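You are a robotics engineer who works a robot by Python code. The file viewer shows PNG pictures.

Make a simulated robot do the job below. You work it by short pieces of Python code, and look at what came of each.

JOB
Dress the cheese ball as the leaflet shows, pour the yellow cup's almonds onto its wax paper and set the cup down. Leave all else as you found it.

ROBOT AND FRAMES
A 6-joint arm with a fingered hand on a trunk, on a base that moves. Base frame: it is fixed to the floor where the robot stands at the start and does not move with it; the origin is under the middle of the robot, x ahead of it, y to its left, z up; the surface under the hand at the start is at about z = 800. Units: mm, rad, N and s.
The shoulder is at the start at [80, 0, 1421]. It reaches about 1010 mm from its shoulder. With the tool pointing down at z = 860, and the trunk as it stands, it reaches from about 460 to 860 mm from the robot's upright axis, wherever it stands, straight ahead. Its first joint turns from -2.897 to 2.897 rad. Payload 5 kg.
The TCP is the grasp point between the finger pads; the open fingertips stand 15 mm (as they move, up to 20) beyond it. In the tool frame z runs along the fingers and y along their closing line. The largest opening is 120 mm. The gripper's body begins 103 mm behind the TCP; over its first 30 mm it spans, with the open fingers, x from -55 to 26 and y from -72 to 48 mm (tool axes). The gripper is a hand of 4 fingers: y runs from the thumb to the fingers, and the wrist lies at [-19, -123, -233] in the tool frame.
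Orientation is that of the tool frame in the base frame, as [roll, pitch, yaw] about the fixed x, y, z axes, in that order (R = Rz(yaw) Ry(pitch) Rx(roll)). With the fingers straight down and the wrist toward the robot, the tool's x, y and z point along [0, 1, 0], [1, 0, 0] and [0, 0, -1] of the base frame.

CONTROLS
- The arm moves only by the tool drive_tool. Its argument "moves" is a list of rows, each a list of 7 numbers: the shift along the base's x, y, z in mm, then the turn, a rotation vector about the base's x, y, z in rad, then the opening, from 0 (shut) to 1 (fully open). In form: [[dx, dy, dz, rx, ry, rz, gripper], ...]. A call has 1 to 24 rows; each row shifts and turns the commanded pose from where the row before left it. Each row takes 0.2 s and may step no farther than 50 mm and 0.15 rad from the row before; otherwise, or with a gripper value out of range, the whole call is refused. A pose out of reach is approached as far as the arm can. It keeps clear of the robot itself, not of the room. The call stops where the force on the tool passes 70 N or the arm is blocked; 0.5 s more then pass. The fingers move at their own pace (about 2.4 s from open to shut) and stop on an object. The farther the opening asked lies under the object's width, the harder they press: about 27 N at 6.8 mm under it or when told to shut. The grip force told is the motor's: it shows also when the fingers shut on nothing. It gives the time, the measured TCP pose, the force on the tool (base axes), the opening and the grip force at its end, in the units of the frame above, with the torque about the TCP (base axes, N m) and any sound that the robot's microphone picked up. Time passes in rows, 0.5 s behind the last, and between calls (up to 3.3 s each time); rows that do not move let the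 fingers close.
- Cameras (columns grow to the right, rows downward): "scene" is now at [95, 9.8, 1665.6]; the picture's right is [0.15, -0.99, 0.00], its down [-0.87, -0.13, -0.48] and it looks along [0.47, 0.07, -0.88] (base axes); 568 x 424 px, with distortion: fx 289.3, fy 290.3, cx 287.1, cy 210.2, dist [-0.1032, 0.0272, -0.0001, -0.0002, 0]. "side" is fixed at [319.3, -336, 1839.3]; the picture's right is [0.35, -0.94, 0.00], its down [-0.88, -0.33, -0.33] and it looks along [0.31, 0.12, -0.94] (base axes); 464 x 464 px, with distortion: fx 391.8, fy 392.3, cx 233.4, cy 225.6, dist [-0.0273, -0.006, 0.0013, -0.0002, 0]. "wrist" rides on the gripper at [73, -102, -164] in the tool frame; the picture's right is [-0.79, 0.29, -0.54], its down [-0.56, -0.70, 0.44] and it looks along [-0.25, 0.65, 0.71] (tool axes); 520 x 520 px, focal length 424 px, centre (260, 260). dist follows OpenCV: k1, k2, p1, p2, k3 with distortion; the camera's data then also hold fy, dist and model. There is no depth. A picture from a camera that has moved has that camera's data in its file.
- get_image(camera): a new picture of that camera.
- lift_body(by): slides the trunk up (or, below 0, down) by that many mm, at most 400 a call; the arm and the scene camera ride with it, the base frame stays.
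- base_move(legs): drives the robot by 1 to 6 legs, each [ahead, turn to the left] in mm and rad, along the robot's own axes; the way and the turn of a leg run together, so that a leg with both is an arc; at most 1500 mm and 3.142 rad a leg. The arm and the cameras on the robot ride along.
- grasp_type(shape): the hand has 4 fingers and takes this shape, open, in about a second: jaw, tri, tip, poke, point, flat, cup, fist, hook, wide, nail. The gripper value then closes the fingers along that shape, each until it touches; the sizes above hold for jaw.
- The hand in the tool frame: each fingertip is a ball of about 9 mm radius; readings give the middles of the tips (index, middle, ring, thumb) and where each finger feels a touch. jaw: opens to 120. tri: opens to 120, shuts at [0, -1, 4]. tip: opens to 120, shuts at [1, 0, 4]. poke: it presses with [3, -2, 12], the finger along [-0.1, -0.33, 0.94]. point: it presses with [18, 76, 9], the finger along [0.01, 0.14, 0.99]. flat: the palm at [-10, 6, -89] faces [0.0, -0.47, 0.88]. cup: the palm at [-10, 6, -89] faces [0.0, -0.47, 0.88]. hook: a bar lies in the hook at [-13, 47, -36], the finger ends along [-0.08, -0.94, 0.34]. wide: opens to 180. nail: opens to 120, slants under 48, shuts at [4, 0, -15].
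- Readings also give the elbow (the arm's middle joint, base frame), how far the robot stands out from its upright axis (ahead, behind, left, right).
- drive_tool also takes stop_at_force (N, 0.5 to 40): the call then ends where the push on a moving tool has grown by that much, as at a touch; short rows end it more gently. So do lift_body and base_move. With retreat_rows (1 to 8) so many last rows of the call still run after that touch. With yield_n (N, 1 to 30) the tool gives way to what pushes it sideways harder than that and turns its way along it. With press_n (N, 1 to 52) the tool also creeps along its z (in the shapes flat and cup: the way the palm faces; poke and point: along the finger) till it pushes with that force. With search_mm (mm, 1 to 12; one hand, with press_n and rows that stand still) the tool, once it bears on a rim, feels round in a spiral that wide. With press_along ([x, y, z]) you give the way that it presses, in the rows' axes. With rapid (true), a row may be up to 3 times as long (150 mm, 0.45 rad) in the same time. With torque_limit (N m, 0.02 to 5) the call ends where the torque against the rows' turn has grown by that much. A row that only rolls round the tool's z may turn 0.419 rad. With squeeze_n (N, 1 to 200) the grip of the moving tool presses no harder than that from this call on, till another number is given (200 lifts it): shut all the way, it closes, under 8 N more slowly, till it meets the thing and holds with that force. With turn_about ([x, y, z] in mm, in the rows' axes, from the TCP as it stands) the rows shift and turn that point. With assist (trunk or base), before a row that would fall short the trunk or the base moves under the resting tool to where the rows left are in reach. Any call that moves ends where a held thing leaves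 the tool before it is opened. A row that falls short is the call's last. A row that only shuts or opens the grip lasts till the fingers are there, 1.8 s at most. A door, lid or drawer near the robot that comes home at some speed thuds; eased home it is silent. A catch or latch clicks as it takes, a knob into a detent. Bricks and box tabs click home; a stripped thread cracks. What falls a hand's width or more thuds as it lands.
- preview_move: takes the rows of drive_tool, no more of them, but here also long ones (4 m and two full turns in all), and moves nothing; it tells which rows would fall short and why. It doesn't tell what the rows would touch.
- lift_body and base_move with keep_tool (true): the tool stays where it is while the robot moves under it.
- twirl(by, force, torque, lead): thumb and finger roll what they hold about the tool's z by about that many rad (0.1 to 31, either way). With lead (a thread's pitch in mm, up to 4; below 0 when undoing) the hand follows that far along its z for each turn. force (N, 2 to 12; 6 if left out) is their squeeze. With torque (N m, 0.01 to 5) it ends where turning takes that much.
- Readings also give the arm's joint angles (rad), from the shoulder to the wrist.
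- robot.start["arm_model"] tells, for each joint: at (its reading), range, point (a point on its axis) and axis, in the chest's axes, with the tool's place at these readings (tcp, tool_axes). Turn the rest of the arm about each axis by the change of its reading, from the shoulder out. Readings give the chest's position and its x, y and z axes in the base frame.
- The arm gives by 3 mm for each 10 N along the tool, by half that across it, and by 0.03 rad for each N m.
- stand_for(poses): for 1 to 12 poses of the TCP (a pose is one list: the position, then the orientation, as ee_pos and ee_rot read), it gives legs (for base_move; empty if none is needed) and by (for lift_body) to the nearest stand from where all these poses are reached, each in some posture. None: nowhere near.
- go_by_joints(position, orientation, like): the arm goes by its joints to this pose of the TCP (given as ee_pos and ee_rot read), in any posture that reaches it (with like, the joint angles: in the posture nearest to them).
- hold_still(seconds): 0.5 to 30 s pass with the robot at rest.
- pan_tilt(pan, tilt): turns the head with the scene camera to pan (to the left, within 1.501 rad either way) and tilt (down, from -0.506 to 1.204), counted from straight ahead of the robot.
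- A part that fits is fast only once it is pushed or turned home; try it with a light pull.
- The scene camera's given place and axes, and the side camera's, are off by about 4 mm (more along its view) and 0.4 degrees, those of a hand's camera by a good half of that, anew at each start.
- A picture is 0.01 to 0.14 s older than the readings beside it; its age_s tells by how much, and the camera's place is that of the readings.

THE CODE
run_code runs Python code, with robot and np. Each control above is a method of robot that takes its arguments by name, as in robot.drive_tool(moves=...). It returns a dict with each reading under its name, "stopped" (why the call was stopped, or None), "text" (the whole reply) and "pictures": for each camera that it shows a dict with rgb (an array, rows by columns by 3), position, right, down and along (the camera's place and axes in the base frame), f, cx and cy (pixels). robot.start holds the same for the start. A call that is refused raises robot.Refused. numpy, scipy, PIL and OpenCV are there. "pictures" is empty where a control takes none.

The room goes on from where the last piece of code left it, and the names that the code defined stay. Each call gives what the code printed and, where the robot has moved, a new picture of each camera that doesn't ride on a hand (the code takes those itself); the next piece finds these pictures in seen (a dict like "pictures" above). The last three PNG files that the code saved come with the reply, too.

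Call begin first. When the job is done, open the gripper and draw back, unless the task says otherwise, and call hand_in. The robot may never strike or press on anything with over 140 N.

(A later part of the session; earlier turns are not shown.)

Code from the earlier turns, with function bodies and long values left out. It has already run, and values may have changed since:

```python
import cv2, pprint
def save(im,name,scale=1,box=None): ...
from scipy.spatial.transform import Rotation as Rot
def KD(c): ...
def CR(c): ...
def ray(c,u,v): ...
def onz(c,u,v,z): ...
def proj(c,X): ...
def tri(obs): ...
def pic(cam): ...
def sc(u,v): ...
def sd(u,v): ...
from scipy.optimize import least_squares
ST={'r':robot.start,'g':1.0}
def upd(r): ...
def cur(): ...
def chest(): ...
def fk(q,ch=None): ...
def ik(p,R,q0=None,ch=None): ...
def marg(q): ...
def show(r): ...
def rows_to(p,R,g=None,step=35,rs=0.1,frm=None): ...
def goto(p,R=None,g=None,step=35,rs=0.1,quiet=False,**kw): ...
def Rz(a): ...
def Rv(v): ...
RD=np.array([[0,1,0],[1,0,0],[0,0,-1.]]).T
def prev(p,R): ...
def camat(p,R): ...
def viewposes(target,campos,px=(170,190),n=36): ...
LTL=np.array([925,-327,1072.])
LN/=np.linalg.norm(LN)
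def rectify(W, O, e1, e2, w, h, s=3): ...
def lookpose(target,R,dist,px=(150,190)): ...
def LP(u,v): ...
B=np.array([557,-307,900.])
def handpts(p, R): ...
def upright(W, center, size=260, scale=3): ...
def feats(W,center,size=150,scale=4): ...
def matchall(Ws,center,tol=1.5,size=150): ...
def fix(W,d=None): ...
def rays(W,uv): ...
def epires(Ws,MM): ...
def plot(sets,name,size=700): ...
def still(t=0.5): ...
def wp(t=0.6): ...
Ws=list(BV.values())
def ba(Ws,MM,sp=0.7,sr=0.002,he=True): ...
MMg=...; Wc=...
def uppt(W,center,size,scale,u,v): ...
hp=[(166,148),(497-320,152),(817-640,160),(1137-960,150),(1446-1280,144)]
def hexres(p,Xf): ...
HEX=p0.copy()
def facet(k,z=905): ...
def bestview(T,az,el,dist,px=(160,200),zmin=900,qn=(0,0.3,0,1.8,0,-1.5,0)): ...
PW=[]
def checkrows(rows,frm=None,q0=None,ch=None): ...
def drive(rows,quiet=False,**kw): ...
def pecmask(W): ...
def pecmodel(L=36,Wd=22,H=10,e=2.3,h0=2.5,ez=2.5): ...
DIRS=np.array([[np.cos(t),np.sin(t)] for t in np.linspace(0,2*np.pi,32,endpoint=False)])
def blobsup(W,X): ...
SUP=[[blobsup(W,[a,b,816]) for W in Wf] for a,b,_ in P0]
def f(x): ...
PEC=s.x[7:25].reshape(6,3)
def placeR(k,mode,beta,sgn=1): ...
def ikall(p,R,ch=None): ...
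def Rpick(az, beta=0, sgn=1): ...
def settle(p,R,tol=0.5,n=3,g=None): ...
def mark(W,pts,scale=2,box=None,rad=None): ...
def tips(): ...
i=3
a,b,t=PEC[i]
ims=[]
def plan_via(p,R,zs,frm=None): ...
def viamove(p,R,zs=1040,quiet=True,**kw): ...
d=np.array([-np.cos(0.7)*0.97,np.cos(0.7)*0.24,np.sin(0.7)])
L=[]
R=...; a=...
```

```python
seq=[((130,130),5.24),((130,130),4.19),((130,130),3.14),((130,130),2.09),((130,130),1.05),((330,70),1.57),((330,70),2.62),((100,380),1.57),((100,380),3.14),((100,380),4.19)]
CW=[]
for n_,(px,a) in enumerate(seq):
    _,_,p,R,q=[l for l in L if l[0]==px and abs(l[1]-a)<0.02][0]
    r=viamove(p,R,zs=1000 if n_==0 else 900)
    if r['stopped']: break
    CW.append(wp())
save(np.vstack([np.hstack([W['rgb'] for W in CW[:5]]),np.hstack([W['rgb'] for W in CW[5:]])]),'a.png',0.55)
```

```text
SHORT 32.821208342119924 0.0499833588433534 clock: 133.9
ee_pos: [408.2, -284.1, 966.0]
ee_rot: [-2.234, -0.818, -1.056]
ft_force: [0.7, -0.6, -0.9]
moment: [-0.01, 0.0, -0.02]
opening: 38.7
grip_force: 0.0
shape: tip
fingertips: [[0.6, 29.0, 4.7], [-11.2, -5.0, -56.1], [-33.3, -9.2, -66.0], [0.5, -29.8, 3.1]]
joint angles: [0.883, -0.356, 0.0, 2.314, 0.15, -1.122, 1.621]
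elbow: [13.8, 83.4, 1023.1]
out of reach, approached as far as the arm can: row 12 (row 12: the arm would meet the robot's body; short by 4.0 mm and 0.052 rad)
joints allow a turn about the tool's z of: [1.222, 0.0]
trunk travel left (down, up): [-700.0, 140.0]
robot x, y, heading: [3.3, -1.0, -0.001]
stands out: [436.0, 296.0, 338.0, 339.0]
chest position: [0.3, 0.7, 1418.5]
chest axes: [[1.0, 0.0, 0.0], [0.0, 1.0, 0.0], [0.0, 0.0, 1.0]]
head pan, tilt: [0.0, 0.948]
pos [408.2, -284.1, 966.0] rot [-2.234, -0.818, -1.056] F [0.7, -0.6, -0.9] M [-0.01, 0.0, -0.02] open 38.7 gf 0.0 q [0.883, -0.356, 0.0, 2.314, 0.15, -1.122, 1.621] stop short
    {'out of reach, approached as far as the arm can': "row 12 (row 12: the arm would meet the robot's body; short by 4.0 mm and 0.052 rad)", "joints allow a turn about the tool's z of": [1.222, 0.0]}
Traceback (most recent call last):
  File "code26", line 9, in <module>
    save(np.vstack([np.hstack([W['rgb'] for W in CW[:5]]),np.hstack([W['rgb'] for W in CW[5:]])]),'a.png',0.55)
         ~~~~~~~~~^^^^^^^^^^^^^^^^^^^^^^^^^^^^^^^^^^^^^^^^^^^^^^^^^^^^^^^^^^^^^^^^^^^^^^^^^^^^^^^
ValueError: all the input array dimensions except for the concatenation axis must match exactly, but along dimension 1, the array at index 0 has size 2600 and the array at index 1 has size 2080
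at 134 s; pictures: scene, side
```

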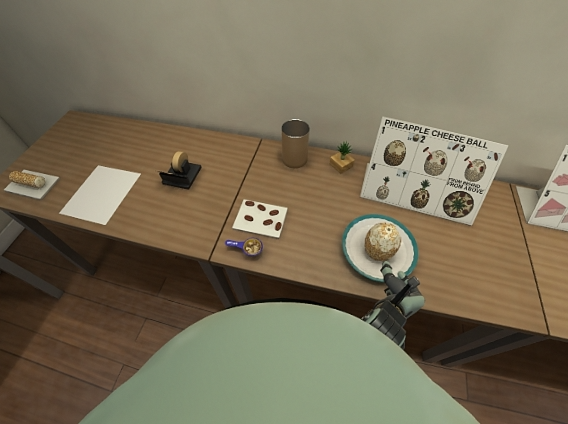

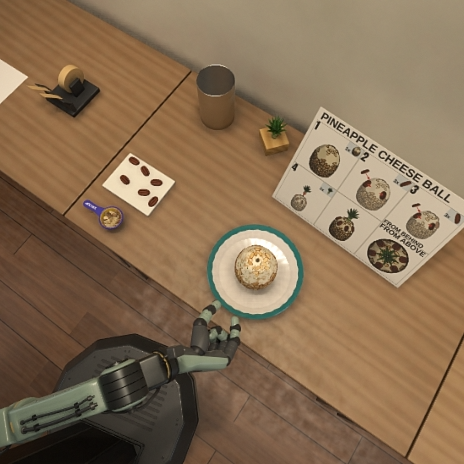

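```python
CW.append(wp())
ALL=Ws+CW
FT=[feats(fix(W),B,150) for W in ALL]
bf=cv2.BFMatcher()
par={}
def find(a):
    while par.setdefault(a,a)!=a: a=par[a]
    return a
Wx=[fix(W) for W in ALL]
for i in range(len(ALL)):
    for j in range(i+1,len(ALL)):
        for m,m2 in bf.knnMatch(FT[i][1],FT[j][1],k=2):
            if m.distance<0.6*m2.distance:
                a=FT[i][0][m.queryIdx];b=FT[j][0][m.trainIdx]
                par[find((i,m.queryIdx))]=find((j,m.trainIdx))
tr={}
for k in list(par): tr.setdefault(find(k),[]).append(k)
TR=[]
for t in tr.values():
    v=[a for a,b in t]
    if len(set(v))==len(v) and len(v)>=6:
        X_,e=tri([(Wx[a],*FT[a][0][b]) for a,b in t])
        if max(e)<5 and np.linalg.norm(X_-B)<70: TR.append((t,X_))
print(len(TR))
OB=np.array([(n,a,*FT[a][0][b]) for n,(t,_) in enumerate(TR) for a,b in t]);print(len(OB),np.bincount(OB[:,1].astype(int)))
ti=OB[:,0].astype(int);vi=OB[:,1].astype(int);NV=len(ALL)
def resid(cams,pp,keep):
    d=np.zeros((len(OB),3));o=np.zeros((len(OB),3))
    for v in range(NV):
        k=vi==v;d[k]=rays(cams[v],OB[k,2:]+pp);o[k]=cams[v]['position']
    M=(np.eye(3)[None]-d[:,:,None]*d[:,None,:])*keep[:,None,None]
    A=np.zeros((len(TR),3,3));b=np.zeros((len(TR),3));np.add.at(A,ti,M);np.add.at(b,ti,(M@o[...,None])[...,0])
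    X_=np.linalg.solve(A+1e-9*np.eye(3),b[...,None])[...,0]
    return np.cross(X_[ti]-o,d),X_
keep=np.ones(len(OB))
def camsof(x): return [fix(W,x[:6]+x[6+6*i:12+6*i]) for i,W in enumerate(ALL)]
x=np.zeros(6+6*NV);sc_=np.tile([1,1,1,.002,.002,.002],NV+1)
for it in range(3):
    def f(x):
        pv=x[6:].reshape(NV,6)
        return np.r_[(resid(camsof(x),0.5*PPH,keep)[0]*keep[:,None]).ravel()/0.2,x[:3]/3,x[3:6]/0.005,(pv[:,:3]/0.5).ravel(),(pv[:,3:]/0.0015).ravel()]
    PPH=0
    x=least_squares(f,x,x_scale=sc_,max_nfev=8).x
    e=np.linalg.norm(resid(camsof(x),0,keep)[0],axis=1);keep=(e<[1.0,0.5,0.5][it])*1.0;print(np.median(e),keep.mean())
print(x.reshape(-1,6)*[1,1,1,1000,1000,1000])
```

```text
770
6788 [196 463  32 181 131 615 623 610 618 582 430 522 586 611 588]
0.06391277527338202 0.9982321744254566
0.06245426994367312 0.9952857984678845
0.062371303773331305 0.9954331172657631
[[-2.18 -0.68  7.59  3.92 -1.15 -0.99]
 [ 1.12  1.1   0.5   2.61 -2.53 -0.05]
 [-0.02 -0.55  0.23 -0.97  0.65 -1.89]
 [ 0.26 -0.81 -0.23 -1.88 -0.26 -0.57]
 [ 0.11 -0.04  0.04  0.5  -0.58  0.43]
 [-0.44  0.09 -0.43 -0.38  1.61  1.11]
 [-0.03 -0.5   0.68  0.62  0.12  0.7 ]
 [-0.59 -0.52 -0.13 -0.66  2.37 -1.29]
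 [ 1.   -0.44 -1.17 -0.18  0.74  0.96]
 [-0.69  0.84 -0.2   1.66 -0.58  0.57]
 [-0.54 -0.19 -0.38 -0.14  0.3  -0.27]
 [ 0.    0.27 -0.89 -0.02 -0.11  0.61]
 [ 1.14 -0.43  0.12  0.19 -1.28 -1.07]
 [-0.9   0.23  0.83  0.4   1.    0.44]
 [-0.4   0.57  0.38 -1.07 -0.05 -0.59]
 [-0.08  0.37  0.85 -0.33 -1.5   0.84]]
at 134 s; pictures: scene, side
```

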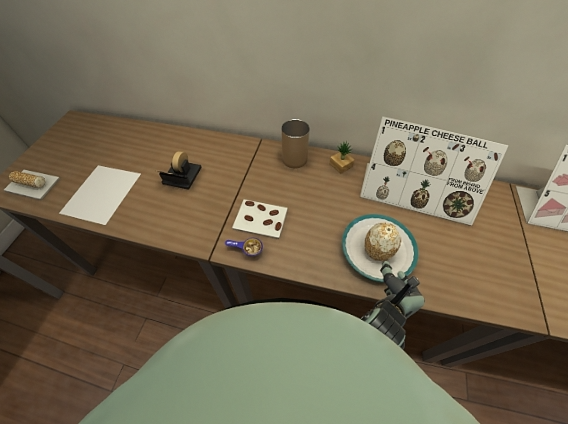

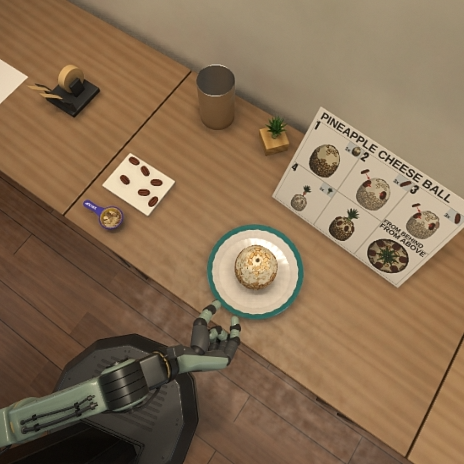

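```python
def resid(cams,pp,keep):
    d=np.zeros((len(OB),3));o=np.zeros((len(OB),3))
    for v in range(NV):
        k=vi==v;d[k]=rays(cams[v],OB[k,2:]+pp);o[k]=cams[v]['position']
    M=(np.eye(3)[None]-d[:,:,None]*d[:,None,:])*keep[:,None,None]
    A=np.zeros((len(TR),3,3));b=np.zeros((len(TR),3));np.add.at(A,ti,M);np.add.at(b,ti,(M@o[...,None])[...,0])
    X_=np.linalg.solve(A+1e-9*np.eye(3),b[...,None])[...,0]
    D=X_[ti]-o
    return np.cross(D/np.linalg.norm(D,axis=1)[:,None],d)*423,X_
def f(x):
    pv=x[6:].reshape(NV,6)
    return np.r_[(resid(camsof(x),0,keep)[0]*keep[:,None]).ravel()/0.3,x[:3]/3,x[3:6]/0.005,(pv[:,:3]/0.5).ravel(),(pv[:,3:]/0.0015).ravel()]
s=least_squares(f,np.zeros(6+6*NV),x_scale=sc_,max_nfev=15);x=s.x
print(x.reshape(-1,6)*[1,1,1,1000,1000,1000])
print('sd',np.sqrt(np.diag(np.linalg.inv(s.jac.T@s.jac)))[:6]*[1,1,1,1000,1000,1000])
Wc2=camsof(x)
X=np.array([tri([(Wc2[i],*a),(Wc2[j],*b)])[0] for i,j,a,b,_ in MMg])
HOLE2,e=tri([(W2,*uppt(W,[555,-307,935],40,8,*h)[1:]) for W,W2,h in zip(Wc,Wc2,hp)]);print(HOLE2,e)
def fithex(X,p0):
    Xf=X[(X[:,2]>889)&(X[:,2]<921)]
    for it in range(3):
        _,t,i=hexres(p0,Xf);Xs=Xf[np.abs(t)<14]
        s=least_squares(lambda p:hexres(p,Xs)[0],p0,loss='soft_l1',f_scale=0.3);p0=s.x
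    print(p0,np.degrees(p0[2:4]),np.median(np.abs(s.fun)),len(Xs));return p0
HEX2=fithex(X,HEX)
```

```text
[[-1.81 -0.4   5.87  3.98 -1.06 -0.79]
 [ 0.54  0.75  0.28  1.74 -1.24 -0.07]
 [-0.25 -0.44  0.45 -0.49  0.92 -1.69]
 [ 0.19  0.16 -0.15  0.2  -0.13  0.14]
 [ 0.5  -0.    0.3   0.67 -1.58  0.23]
 [-0.08 -0.49 -0.44 -1.55  0.86  0.73]
 [ 0.31 -0.07  0.81  0.6  -0.12  0.59]
 [-0.56 -0.17 -0.06 -0.11  1.96 -1.23]
 [ 0.9  -0.18 -1.21  0.05  0.59  0.99]
 [-0.55  0.86 -0.23  1.63 -0.07  0.74]
 [-0.32 -0.16 -0.37 -0.44  0.16 -0.4 ]
 [-0.43  0.51 -0.95  0.01  0.01  0.65]
 [ 0.52 -0.19  0.09  0.27 -0.81 -0.84]
 [-0.84 -0.5   0.77 -0.15  1.03  0.15]
 [-0.23  0.08  0.32 -1.32 -0.25 -0.67]
 [ 0.25 -0.17  0.54 -0.74 -1.41  0.62]]
sd [0.19 0.18 0.53 0.59 0.54 1.44]
[ 555.78 -309.08  933.37] [0.02832033765884442, 0.11175584594336237, 0.08133560187505268, 0.186587978247737, 0.11804069027617443]
[ 556.22 -309.24    2.9     0.52   40.04] [166.17  29.98] 0.09289437373132015 487
at 134 s; pictures: none, as the robot has not moved
```

```python
DEL=x[:6].copy();HEX=HEX2.copy();HOLE=HOLE2.copy();ZF=905.3
def f(x):
    M=pecmodel(x[0],x[1],x[2],2.35,2.0,2.8);res=[];Wx=[fix(W,DEL+np.r_[0,0,0,x[22+2*j:24+2*j]/1000,0]) for j,W in enumerate(PW)]
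    for i in range(6):
        a,b,t=x[4+3*i:7+3*i];Y=M@Rz(np.radians(t)).T+[a,b,x[3]]
        for j,W in enumerate(Wx): res.append((proj(W,Y)@DIRS.T).max(0)-SUP[i][j])
    return np.r_[np.concatenate(res),x[22:]/1.0]
s=least_squares(f,np.r_[35,20,9,811,np.ravel(PEC),np.zeros(8)],loss='soft_l1')
print(s.x[:4],s.x[22:],np.std(s.fun));PEC=s.x[4:22].reshape(6,3);print(PEC);ZB=s.x[3];PM=pecmodel(*s.x[:3],2.35,2.0,2.8)
goto([450,-200,1000],RD,quiet=True)
i=3;a,b,t=PEC[i];R=Rpick(t-90)
viamove(np.array([a,b,850]),R,zs=960)
print(settle(np.array([a,b,850]),R))
def overlay(W,models,box=(150,200,400,500),scale=3,tipc=True):
    im=mark(W,tips()[[0,3]] if tipc else [],scale,box,9)
    for Y in models:
        uv=(proj(W,Y)-box[:2]+0.5)*scale-0.5
        cv2.polylines(im,[cv2.convexHull(np.round(uv).astype(np.int32))],True,(0,255,0),1)
    return im
def pecY(i): return PM@Rz(np.radians(PEC[i][2])).T+[PEC[i][0],PEC[i][1],ZB]
W=fix(wp());save(overlay(W,[pecY(j) for j in range(6)],(100,150,400,500)),'a.png');print(ST['r']['fingertips'])
```

```text
[ 34.74  19.86   8.76 810.96] [ 0.65  2.23 -2.56  0.65  0.9  -5.62  2.19  1.88] 0.4941757354926767
[[744.52 134.75  78.24]
 [725.73  90.06  52.19]
 [703.21  43.56 106.27]
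 [679.28 133.23  63.69]
 [661.85  64.46 107.48]
 [645.28  27.52 -16.81]]
[ 0.82 -0.03 -0.6 ]
[[0.6, 29.0, 4.7], [-11.2, -5.0, -56.1], [-33.3, -9.2, -66.0], [0.5, -29.8, 3.1]]
at 146 s; pictures: scene, side, a.png
```

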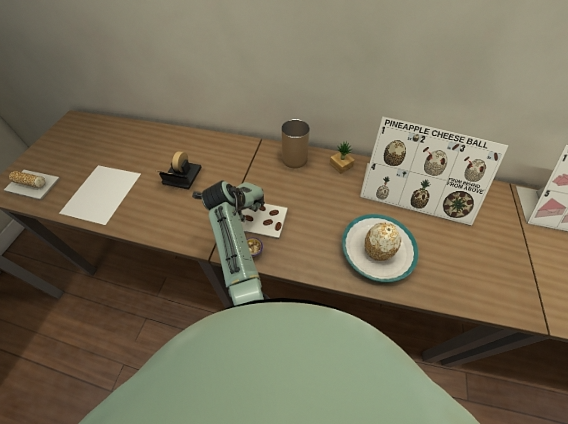

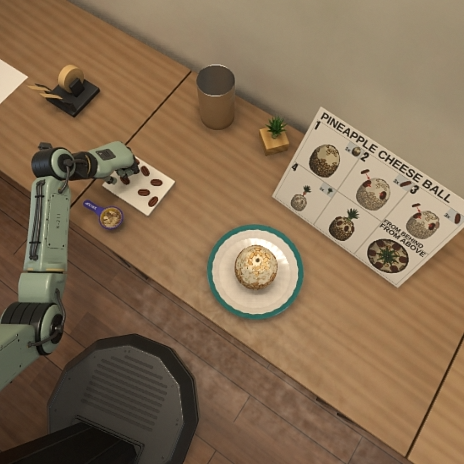

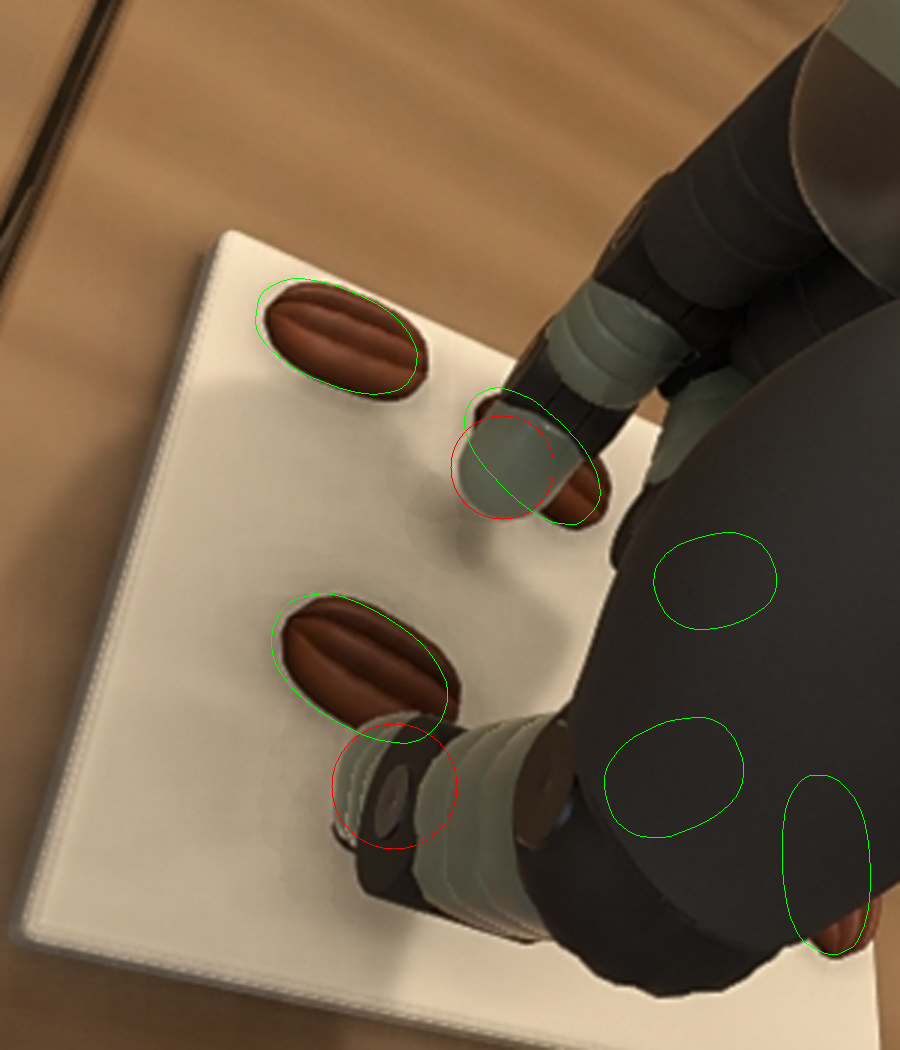

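```python
def edgepts(W,X0,rad=70):
    a=np.asarray(W['rgb'],float);m=cv2.morphologyEx(pecmask(W),cv2.MORPH_CLOSE,np.ones((3,3),np.uint8))
    m=cv2.morphologyEx(m,cv2.MORPH_OPEN,np.ones((3,3),np.uint8))
    n,lab,st,ce=cv2.connectedComponentsWithStats(m);uv=proj(W,X0)[0]
    ok=[i for i in range(1,n) if 200<st[i,4]<9000]
    i=min(ok,key=lambda i:np.linalg.norm(ce[i]-uv))
    mm=(lab==i).astype(np.uint8)
    c=max(cv2.findContours(mm,cv2.RETR_EXTERNAL,cv2.CHAIN_APPROX_NONE)[0],key=len)[:,0].astype(float)
    g=a.mean(2).astype(np.float32);sm=cv2.GaussianBlur(mm.astype(np.float32),(0,0),2)
    gy,gx=np.gradient(sm);out=[]
    from scipy.ndimage import map_coordinates as mc
    for u,v in c:
        nn=-np.array([gx[int(v),int(u)],gy[int(v),int(u)]]);nn/=np.linalg.norm(nn)+1e-9
        s_=np.linspace(-2,5,29);pr=mc(g,[v+s_*nn[1],u+s_*nn[0]],order=1)
        if pr[-1]>125 and pr[0]<110:
            th=(pr[-6:].mean()+pr[:10].min())/2;k=np.argmax(pr>th)
            if k>0: out.append([u,v]+nn*(s_[k-1]+0.25*(th-pr[k-1])/(pr[k]-pr[k-1])))
    return np.array(out)
DIR2=np.array([[np.cos(t),np.sin(t)] for t in np.linspace(0,2*np.pi,120,endpoint=False)])
def silres(W,Y,E):
    h=(proj(W,Y)@DIR2.T).max(0)
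    return (E@DIR2.T-h).max(1)
def fitpec(W,i,z=None,apply=True):
    z=ZB if z is None else z
    E=edgepts(W,[PEC[i][0],PEC[i][1],z+4])
    f=lambda x:np.r_[silres(W,PM@Rz(np.radians(x[2])).T+[x[0],x[1],z],E),(x[2]-PEC[i][2])*0.3]
    s=least_squares(f,PEC[i],loss='soft_l1',f_scale=0.7)
    print('pec',i,s.x,'d',s.x-PEC[i],'n',len(E),'res',np.round(np.median(s.fun),2),np.round(np.std(s.fun),2))
    if apply: PEC[i]=s.x
    return s.x
fitpec(W,3)
a,b,t=PEC[3];R=Rpick(t-90)
print(settle(np.array([a,b,832]),R))
r=drive([[0,0,-1.0,0,0,0,ST['g']]]*14,stop_at_force=2.5)
print(r['text'])
W=fix(wp());save(overlay(W,[pecY(3)],(170,230,400,480),4),'a.png');print(tips())
```

```text
pec 3 [679.47 131.09  67.65] d [ 0.19 -2.14  3.96] n 81 res 0.18 0.41
[0.33 0.71 0.9 ]
pos [679.8, 131.1, 826.9] rot [3.14, 0.001, 1.177] F [-0.1, 0.5, 1.2] M [0.02, -0.01, 0.0] open 39.8 gf 0.1 q [-0.325, 0.314, 0.0, 1.419, -0.431, -1.246, 0.752] stop stopped in row 9: the force on the tool changed by as much as was asked; the commanded pose now lies on the row's line, as far along as the tool got
    {'touch': [[4.3, 31.7, 16.3], None, None, None], "joints allow a turn about the tool's z of": [1.396, -2.269], 'stopped in row 9': "the force on the tool changed by as much as was asked; the commanded pose now lies on the row's line, as far along as the tool got"}
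clock: 150.6
ee_pos: [679.8, 131.1, 826.9]
ee_rot: [3.14, 0.001, 1.177]
ft_force: [-0.1, 0.5, 1.2]
moment: [0.02, -0.01, 0.0]
opening: 39.8
grip_force: 0.1
shape: tip
fingertips: [[0.2, 29.2, 5.4], [-11.2, -5.0, -56.1], [-33.3, -9.2, -66.0], [0.5, -29.8, 3.1]]
touch: [[4.3, 31.7, 16.3], -, -, -]
joint angles: [-0.325, 0.314, 0.0, 1.419, -0.431, -1.246, 0.752]
elbow: [233.9, 49.9, 1044.5]
joints allow a turn about the tool's z of: [1.396, -2.269]
trunk travel left (down, up): [-698.0, 142.0]
robot x, y, heading: [3.3, -1.0, -0.001]
stands out: [739.0, 296.0, 338.0, 338.0]
chest position: [0.1, 0.7, 1418.4]
chest axes: [[1.0, 0.0, 0.0001], [0.0, 1.0, 0.0], [-0.0001, 0.0, 1.0]]
head pan, tilt: [0.0, 0.948]
stopped in row 9: the force on the tool changed by as much as was asked; the commanded pose now lies on the row's line, as far along as the tool got
[[706.94 120.07 821.52]
 [671.   122.79 883.02]
 [658.64 104.02 892.96]
 [652.57 142.99 823.78]]
at 151 s; pictures: scene, side, a.png
```

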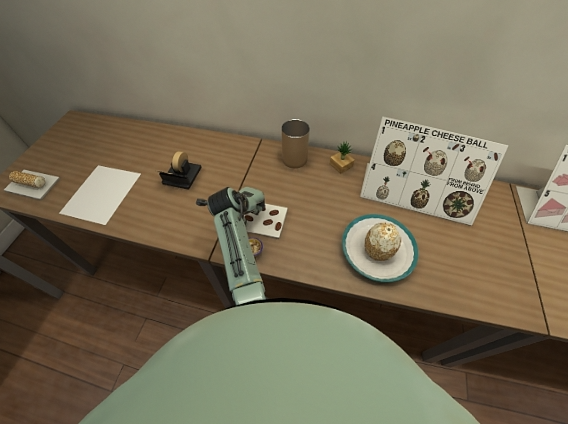

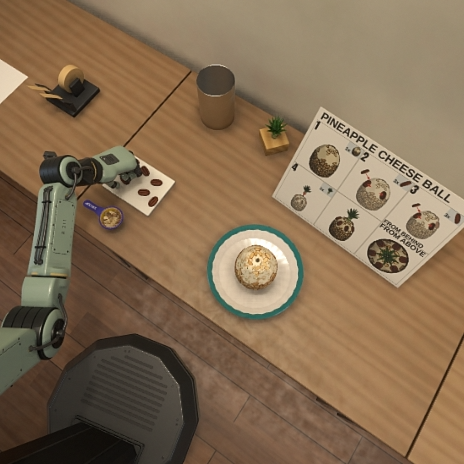

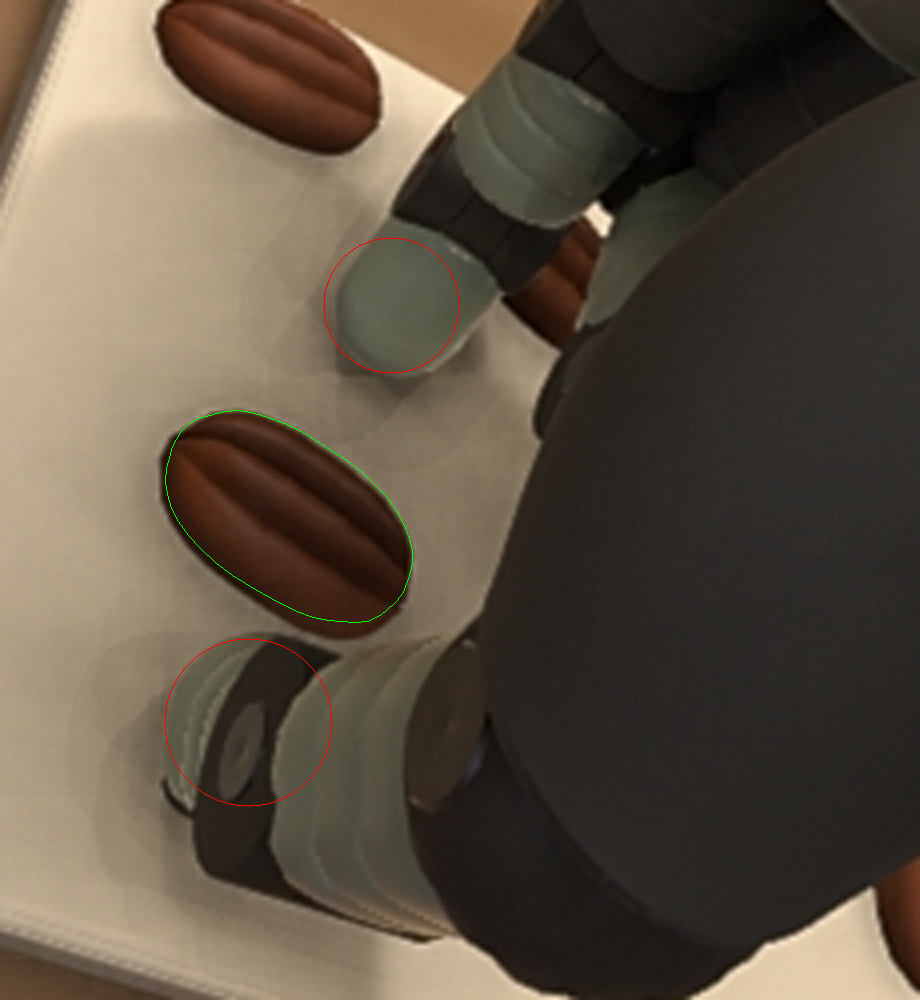

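```python
ZB=810.6
fitpec(W,3)
def Rx(a): return Rv([a,0,0])
def rs(r):
    print('  pos',r['ee_pos'],'F',r['ft_force'],r.get('mean force'),'open',r['opening'],'gf',r['grip_force'],'tips',r['fingertips'][0],r['fingertips'][3],'touch',r.get('touch'),r.get('sound'),(r['stopped'] or '')[:40])
a,b,t=PEC[3]
R=Rpick(t-90)@Rx(-0.06)
G=np.array([0.8,-0.6,4.0])
print(R@np.array([0,19,5]),R@np.array([0,-20,2.5]))
settle(np.array([a,b,ZB+15.5])-R@G,R,g=0.27)
r=drive([[0,0,-0.7,0,0,0,ST['g']]]*12,True,stop_at_force=2.0);rs(r)
r=drive([[0,0,0,0,0,0,0.0]]*4,True,squeeze_n=5);rs(r)
W1=fix(wp());rs(ST['r'])
r=drive([[0,0,3,0,0,0,0.0]]*4,True);rs(r)
W2=fix(wp());rs(ST['r'])
save(np.hstack([overlay(W_,[pecY(3)],(180,250,360,450),4,False) for W_ in (W1,W2)]),'a.png')
```

```text
pec 3 [679.67 131.61  69.87] d [0.2  0.52 2.22] n 41 res 0.11 0.48
[18.09 -6.63 -3.85] [-18.6    6.82  -3.69]
pos [680.4, 130.3, 830.1] rot [3.086, 0.002, 1.22] F [-0.6, -0.3, 1.3] M [0.02, 0.01, 0.01] open 30.8 gf 0.1 q [-0.33, 0.283, 0.0, 1.45, -0.456, -1.189, 0.733] stop stopped in row 4: the force on the tool changed by as much as was asked; the commanded pose now lies on the row's line, as far along as the tool got
    {'touch': [None, None, None, [4.9, -31.1, 16.3]], "joints allow a turn about the tool's z of": [1.396, -2.443], 'stopped in row 4': "the force on the tool changed by as much as was asked; the commanded pose now lies on the row's line, as far along as the tool got"}
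  pos [680.4, 130.3, 830.1] F [-0.6, -0.3, 1.3] None open 30.8 gf 0.1 tips [0.5, 24.9, 5.2] [0.0, -26.2, 4.1] touch [None, None, None, [4.9, -31.1, 16.3]] None stopped in row 4: the force on the tool 
  pos [680.3, 130.3, 830.7] F [-0.3, 0.9, 3.4] [0.08, 0.0, 1.28] open 7.6 gf 5.2 tips [2.8, 8.1, 3.7] [1.0, -9.9, 1.9] touch [[-2.8, 5.3, 10.1], None, None, [0.2, -4.3, 7.6]] None 
  pos [680.3, 130.3, 830.7] F [0.8, -0.4, 1.9] [0.34, 0.2, 2.8] open 7.6 gf 5.3 tips [2.8, 8.1, 3.7] [1.0, -9.9, 1.9] touch [[-1.4, 5.7, 10.0], None, None, [1.1, -3.7, 7.0]] None 
pos [680.1, 129.2, 836.8] rot [3.082, 0.002, 1.219] F [-0.2, 0.3, 0.1] M [-0.02, 0.0, -0.01] open 0.2 gf 5.1 q [-0.33, 0.281, 0.0, 1.471, -0.452, -1.206, 0.724] stop stopped in row 4: the held thing left the tool; the commanded pose is now the measured one
    {"joints allow a turn about the tool's z of": [1.571, -2.443], 'stopped in row 4': 'the held thing left the tool; the commanded pose is now the measured one'}
  pos [680.1, 129.2, 836.8] F [-0.2, 0.3, 0.1] None open 0.2 gf 5.1 tips [2.8, 6.5, 4.8] [-0.1, -9.3, 3.8] touch None None stopped in row 4: the held thing left th
  pos [680.2, 129.2, 836.8] F [0.0, 0.2, 1.0] [0.03, -0.21, -0.23] open 0.2 gf 5.0 tips [3.2, 5.6, 4.9] [-0.8, -8.0, 4.3] touch None None
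at 159 s; pictures: scene, side, a.png
```

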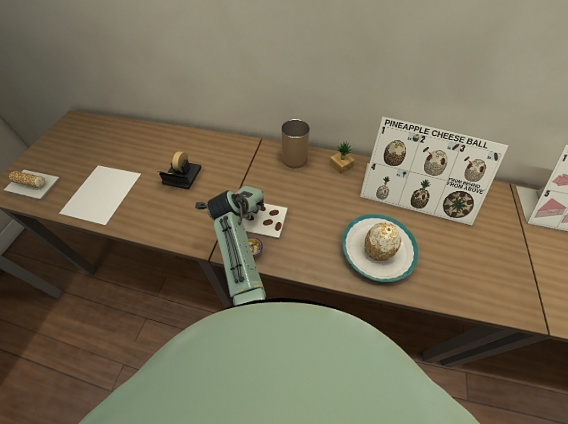

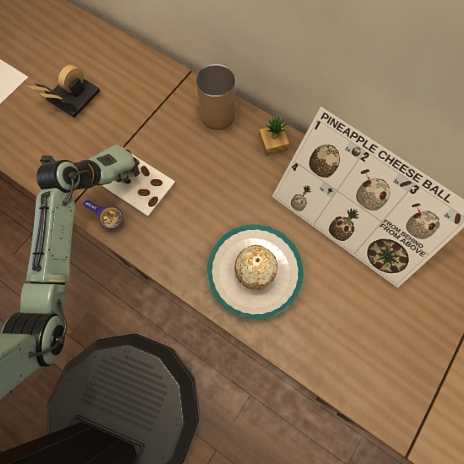

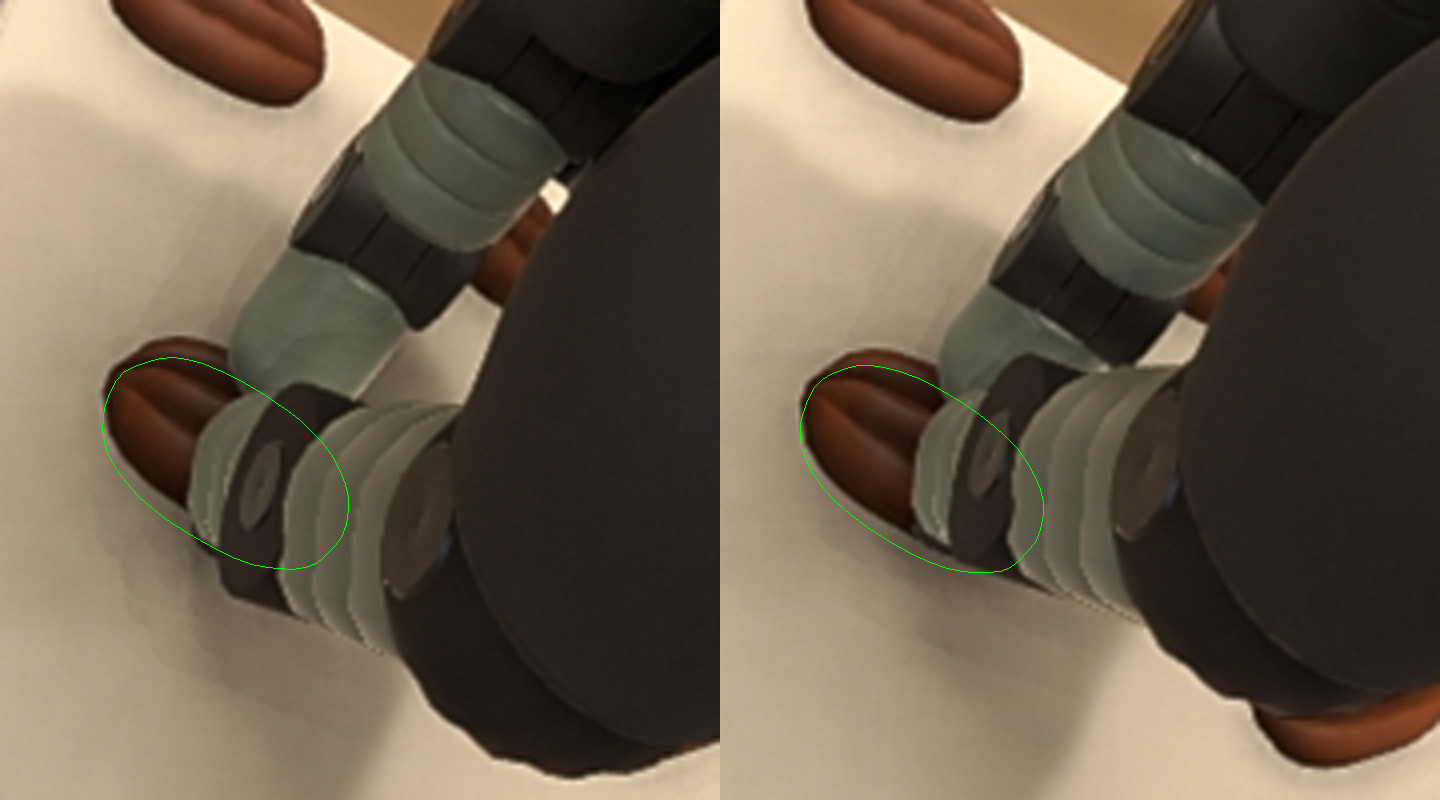

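```python
p,R=cur()
drive([[0,0,0,0,0,0,0.3]],True)
goto(p+[0,0,30],R,quiet=True)
upd(robot.grasp_type(shape='nail'));ST['g']=1
for g in (0.36,0.3,0.2,0.15,0.1,0.27):
    r=drive([[0,0,0,0,0,0,g]]*2,True);rs(r)
a,b,t=PEC[3];R=Rpick(t-90)
G=np.array([3.2,-0.8,0])
settle(np.array([a,b,ZB+22])-R@G,R)
W=fix(wp());fitpec(W,3)
save(overlay(W,[pecY(3)],(170,230,400,480),4),'a.png');print(tips())
```

```text
pos [679.6, 129.6, 867.6] F [-1.0, -0.1, 0.2] [0.01, -0.01, -0.05] open 43.9 gf 0.0 tips [3.0, 31.9, -15.2] [2.1, -32.0, -17.0] touch None None 
  pos [679.6, 129.6, 867.6] F [1.3, -0.1, 0.1] [0.17, 0.14, 0.21] open 35.3 gf 0.1 tips [3.0, 26.7, -14.4] [3.0, -28.7, -16.1] touch None None 
  pos [679.6, 129.6, 867.6] F [-1.0, 0.0, 0.4] [0.0, -0.12, 0.09] open 24.5 gf 0.1 tips [4.4, 20.5, -15.9] [3.0, -21.8, -16.0] touch None None 
  pos [679.6, 129.6, 867.6] F [0.4, 0.0, 0.8] [-0.06, -0.19, 0.02] open 18.4 gf 0.1 tips [4.0, 17.9, -14.0] [3.1, -18.3, -17.0] touch None None 
  pos [679.6, 129.6, 867.6] F [0.8, 0.0, -0.4] [0.06, 0.07, -0.12] open 11.3 gf 0.0 tips [5.6, 15.1, -14.2] [3.0, -16.0, -16.9] touch None None 
  pos [679.6, 129.6, 867.6] F [0.9, -0.2, -0.3] [0.1, -0.23, -0.06] open 31.1 gf 0.0 tips [4.0, 25.5, -13.6] [2.9, -25.8, -15.6] touch None None 
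pec 3 [681.26 131.97  76.18] d [1.6  0.36 6.3 ] n 89 res 0.21 0.46
[[705.22 121.71 846.71]
 [672.3  117.08 888.71]
 [660.87  98.38 897.83]
 [656.66 138.31 848.68]]
at 174 s; pictures: scene, side, a.png
```

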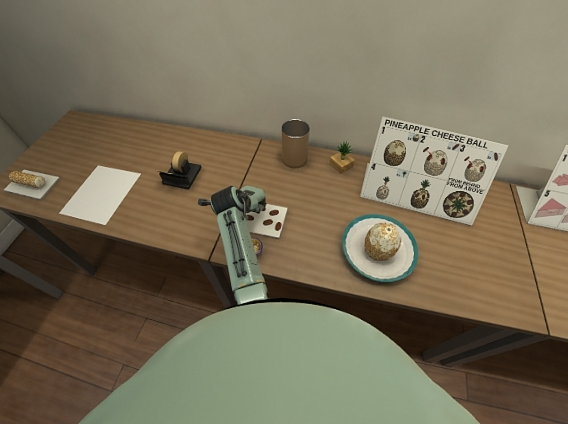

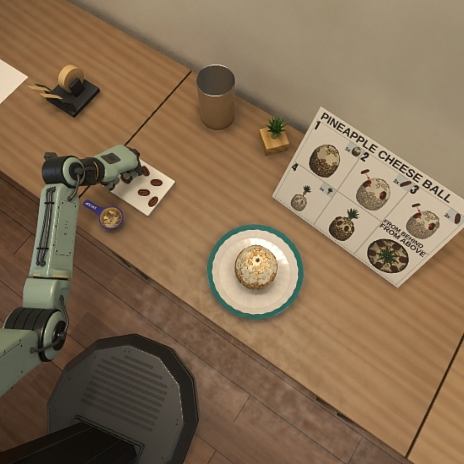

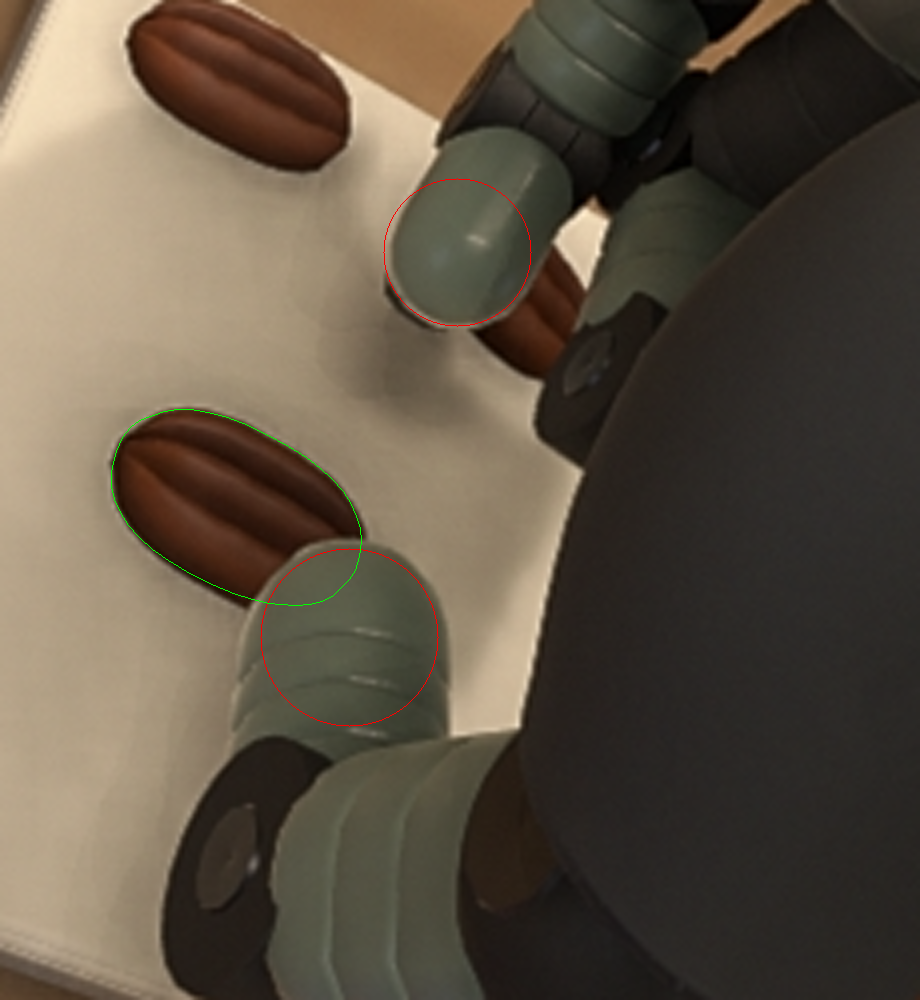

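```python
a,b,t=PEC[3];R=Rpick(t-90)
G=np.array([3.5,-0.2,0])
print(settle(np.array([a,b,ZB+3])-R@G,R))
W0=fix(wp());fitpec(W0,3,apply=False);rs(ST['r'])
r=drive([[0,0,0,0,0,0,ST['g']]]*8,True,press_n=3);rs(r)
r=drive([[0,0,0,0,0,0,0.0]]*4,True,squeeze_n=5,press_n=3);rs(r)
W1=fix(wp());rs(ST['r'])
r=drive([[0,0,8,0,0,0,0.0]]*2,True);rs(r)
W2=fix(wp());rs(ST['r'])
save(np.hstack([overlay(W_,[pecY(3)],(220,230,380,430),3.2,False) for W_ in (W0,W1,W2)]),'a.png')
```

```text
[-0.02  1.48  0.2 ]
pec 3 [682.3  131.6   77.03] d [ 1.03 -0.37  0.85] n 25 res -0.12 0.43
  pos [680.6, 129.9, 813.8] F [0.3, -0.1, -0.1] [0.09, -0.02, -0.16] open 31.1 gf 0.1 tips [4.0, 25.5, -13.6] [2.9, -25.8, -15.6] touch None None 
  pos [680.8, 129.3, 807.2] F [0.4, 0.9, 2.6] [0.24, 0.08, 0.39] open 31.8 gf 0.1 tips [3.8, 25.5, -14.8] [2.9, -25.8, -15.6] touch [[7.4, 20.3, -5.1], None, None, None] None 
  pos [680.7, 129.8, 805.4] F [0.3, 0.5, 2.0] [0.98, -0.02, 3.1] open 13.3 gf 4.9 tips [4.9, 13.9, -15.1] [3.4, -19.5, -17.2] touch [[4.0, 8.1, -7.8], None, None, [-0.1, -12.2, -9.4]] None 
  pos [680.6, 129.7, 805.9] F [0.7, -0.4, 2.8] [0.26, -0.38, 3.19] open 11.9 gf 5.0 tips [5.0, 13.5, -14.8] [3.7, -18.8, -16.9] touch [[2.5, 6.7, -8.4], None, None, [0.7, -11.7, -7.4]] None 
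  pos [680.5, 128.4, 822.2] F [-0.3, -0.4, -0.2] None open 11.3 gf 4.9 tips [5.5, 12.6, -14.2] [3.0, -19.3, -15.9] touch [[-1.0, 6.1, -7.0], None, None, [-1.8, -12.5, -6.7]] None 
  pos [680.9, 128.3, 822.4] F [0.2, -0.4, 0.3] [0.13, 0.07, 0.29] open 11.3 gf 4.3 tips [5.5, 12.6, -14.2] [3.0, -19.3, -15.9] touch [[0.1, 6.2, -7.6], None, None, [-1.8, -11.8, -6.7]] None
at 182 s; pictures: scene, side, a.png
```

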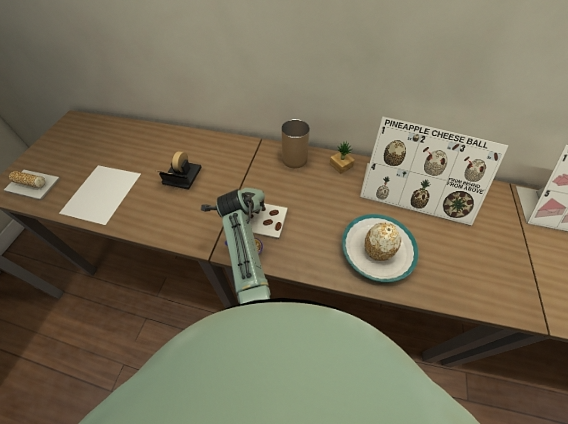

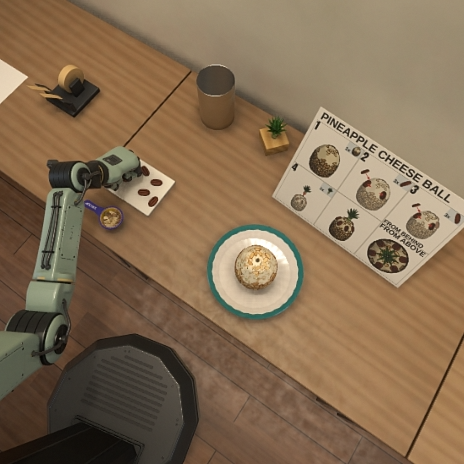

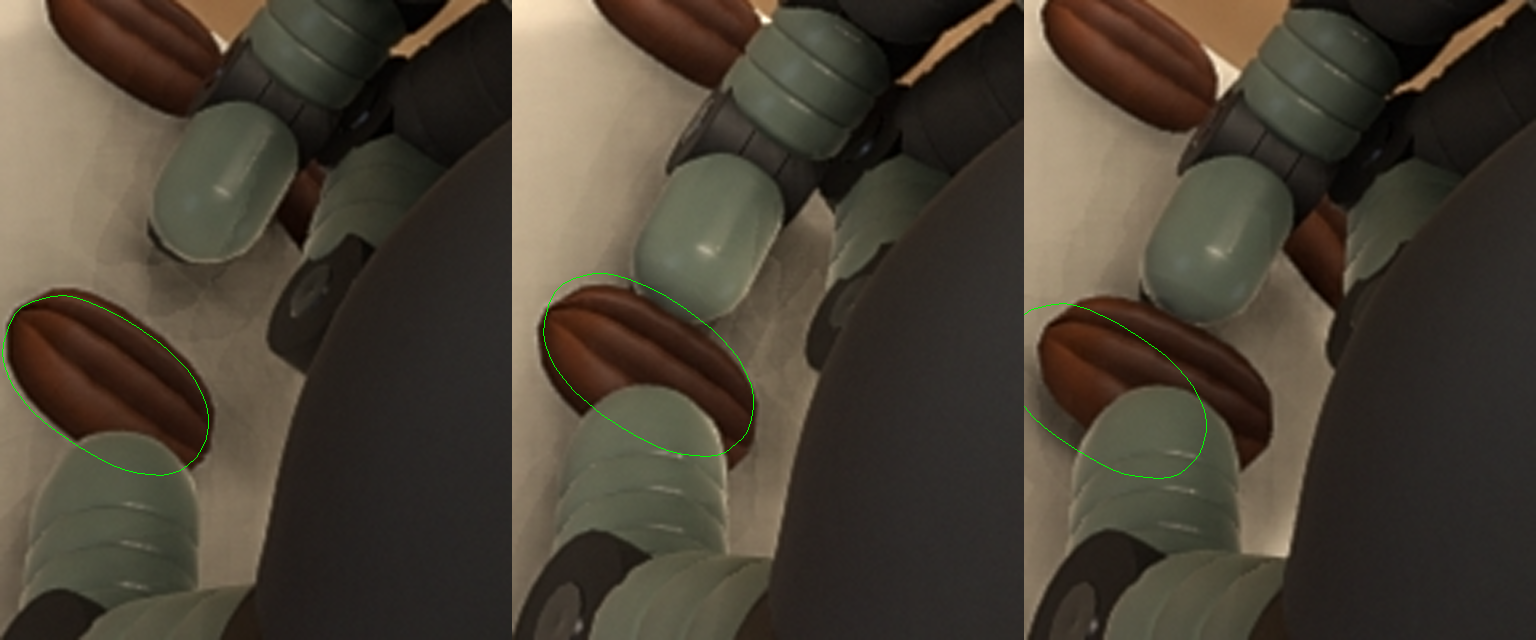

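```python
def toolcam(W):
    p,R=W['tool'];M=CR(W)@R
    return {'rgb':W['rgb'],'position':R.T@(W['position']-p),'right':M[0],'down':M[1],'along':M[2],'f':W['f'],'cx':W['cx'],'cy':W['cy']}
FL=np.diag([1,-1,-1.])
def heldY(h): 
    Rh=Rv(h[3:])@FL
    return (PM-[0,0,3])@Rh.T+h[:3]
def fitheld(W,h0=None,name='a.png',sig=(3,1.0,1.0,0.15,0.2,0.1)):
    T=toolcam(W);f_=np.array(ST['r']['fingertips']);mid=(f_[0]+f_[3])/2
    if h0 is None: h0=np.array([mid[0]-1,mid[1],mid[2]+7.3,0,0,0])
    E=edgepts(T,h0[:3])
    # drop edge points next to the fingers
    a=np.asarray(W['rgb'],float);fin=((a[...,0]-a[...,1])<8).astype(np.uint8);fin=cv2.dilate(fin,np.ones((5,5),np.uint8))
    E=np.array([e for e in E if not fin[int(e[1]),int(e[0])]])
    s=least_squares(lambda h:np.r_[(silres(T,heldY(h),E)-0.2)/0.5*0.4,(h-h0)/np.array(sig)],h0,loss='soft_l1')
    h=s.x;print('held',h[:3],np.degrees(h[3:]),'n',len(E),'sd',np.round(np.std(silres(T,heldY(h),E)),2))
    box=(210,270,350,410);im=overlay(T,[heldY(h)],box,6,False)
    for e in E: cv2.circle(im,tuple(np.round((e-box[:2]+0.5)*6-0.5).astype(int)),1,(0,0,255),-1)
    if name: save(im,name)
    return h
r=drive([[0,0,8,0,0,0,0.0]]*4,True);rs(r)
W=fix(wp());H=fitheld(W)
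```

```text
pos [680.1, 130.1, 852.4] F [0.5, -0.6, -0.3] None open 11.3 gf 4.7 tips [5.5, 12.6, -14.2] [3.0, -19.3, -15.9] touch [[-0.3, 6.0, -6.3], None, None, [-3.2, -12.1, -7.2]] None 
held [  2.73  -0.5  -12.05] [-25.01 -30.9  -30.43] n 110 sd 4.68
at 184 s; pictures: scene, side, a.png
```

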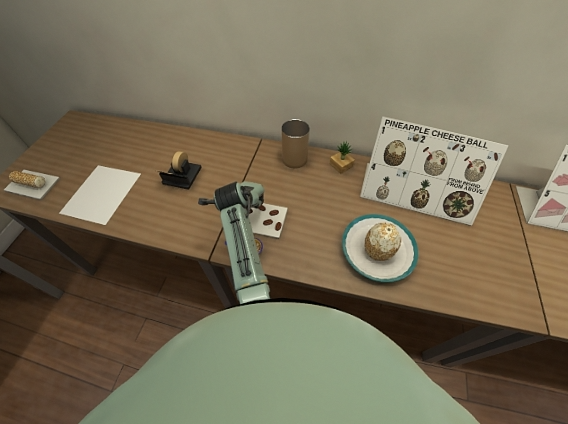

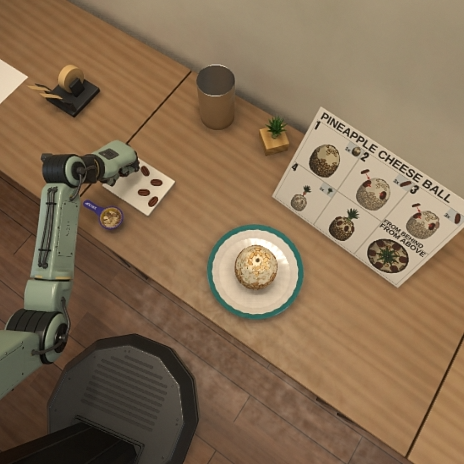

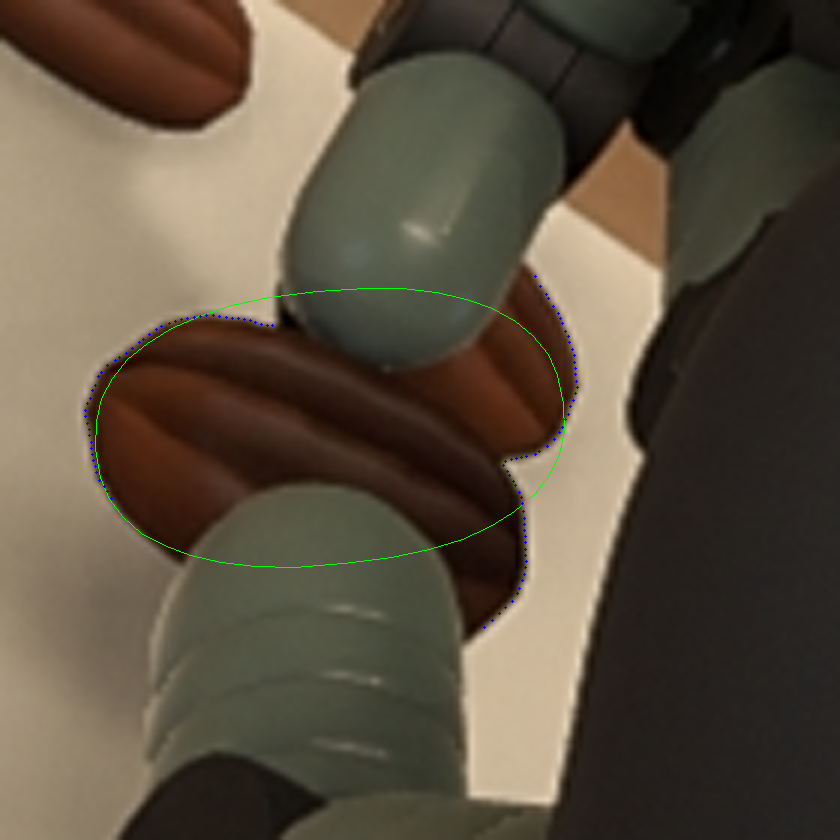

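```python
def placepose(k,sgn,h,off=0,beta=0):
    # tool pose so the held pecan (pose h in tool) has its bottom 'off' mm above facet k
    c,n,up,rt=facet(k,ZF)
    Rp=np.array([sgn*up,np.cross(n,sgn*up),n]).T   # pecan frame in world
    Rh=Rv(h[3:])@FL
    R=Rp@Rh.T
    return c+n*(off+3)-R@h[:3],R
H=np.array([3,-3,-8,0,0,0.])
for k,sg in [(0,1),(1,1),(5,-1)]:
    p,R=placepose(k,sg,H,50);rows=plan_via(p,R,1010);print(k,p,R[:,2],R[:,1],checkrows(rows),len(rows))
    print(prev(p,R))
```

```text
0 [ 477.48 -292.95  925.18] [ 0.84 -0.21 -0.5 ] [-0.24 -0.97  0.  ] (np.float64(3.014076356313591e-12), 0.269518924754943, array([ 0.51, -0.31,  0.  ,  2.01, -0.67, -0.69,  1.97]), np.float64(994.9966611683034)) 27
would fall short: row 1 (row 1: the arm would meet the robot's body; short by 145.0 mm and 0.559 rad; the last pose is in reach with the trunk moved by -100.0 mm; with assist the robot looks for a place from which the rows are in reach)
fingertips at the last pose, as now bent (base frame): [[465.0, -304.0, 937.0], [417.0, -276.0, 950.0], [399.0, -269.0, 935.0], [470.0, -272.0, 936.0]]
1 [ 502.74 -369.28  925.18] [ 0.6   0.62 -0.5 ] [ 0.72 -0.69  0.  ] (np.float64(1.1532357473683663e-11), 0.356699110852579, array([ 1.17,  0.24,  0.  ,  1.42,  1.12, -1.32, -0.12]), np.float64(996.8448393298975)) 24
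every row is in reach
fingertips at the last pose, as now bent (base frame): [[505.0, -386.0, 937.0], [457.0, -414.0, 950.0], [442.0, -426.0, 935.0], [480.0, -366.0, 936.0]]
5 [ 537.55 -234.12  930.38] [ 0.24 -0.83 -0.5 ] [ 0.96  0.28 -0.  ] (np.float64(3.014076356313591e-12), 0.3440960183518693, array([ 0.29, -0.19,  0.  ,  2.03, -0.4 , -0.73, -0.82]), np.float64(1002.8404434872818)) 20
every row is in reach
fingertips at the last pose, as now bent (base frame): [[546.0, -217.0, 934.0], [520.0, -185.0, 974.0], [518.0, -189.0, 998.0], [515.0, -226.0, 936.0]]
at 184 s; pictures: scene, side
```

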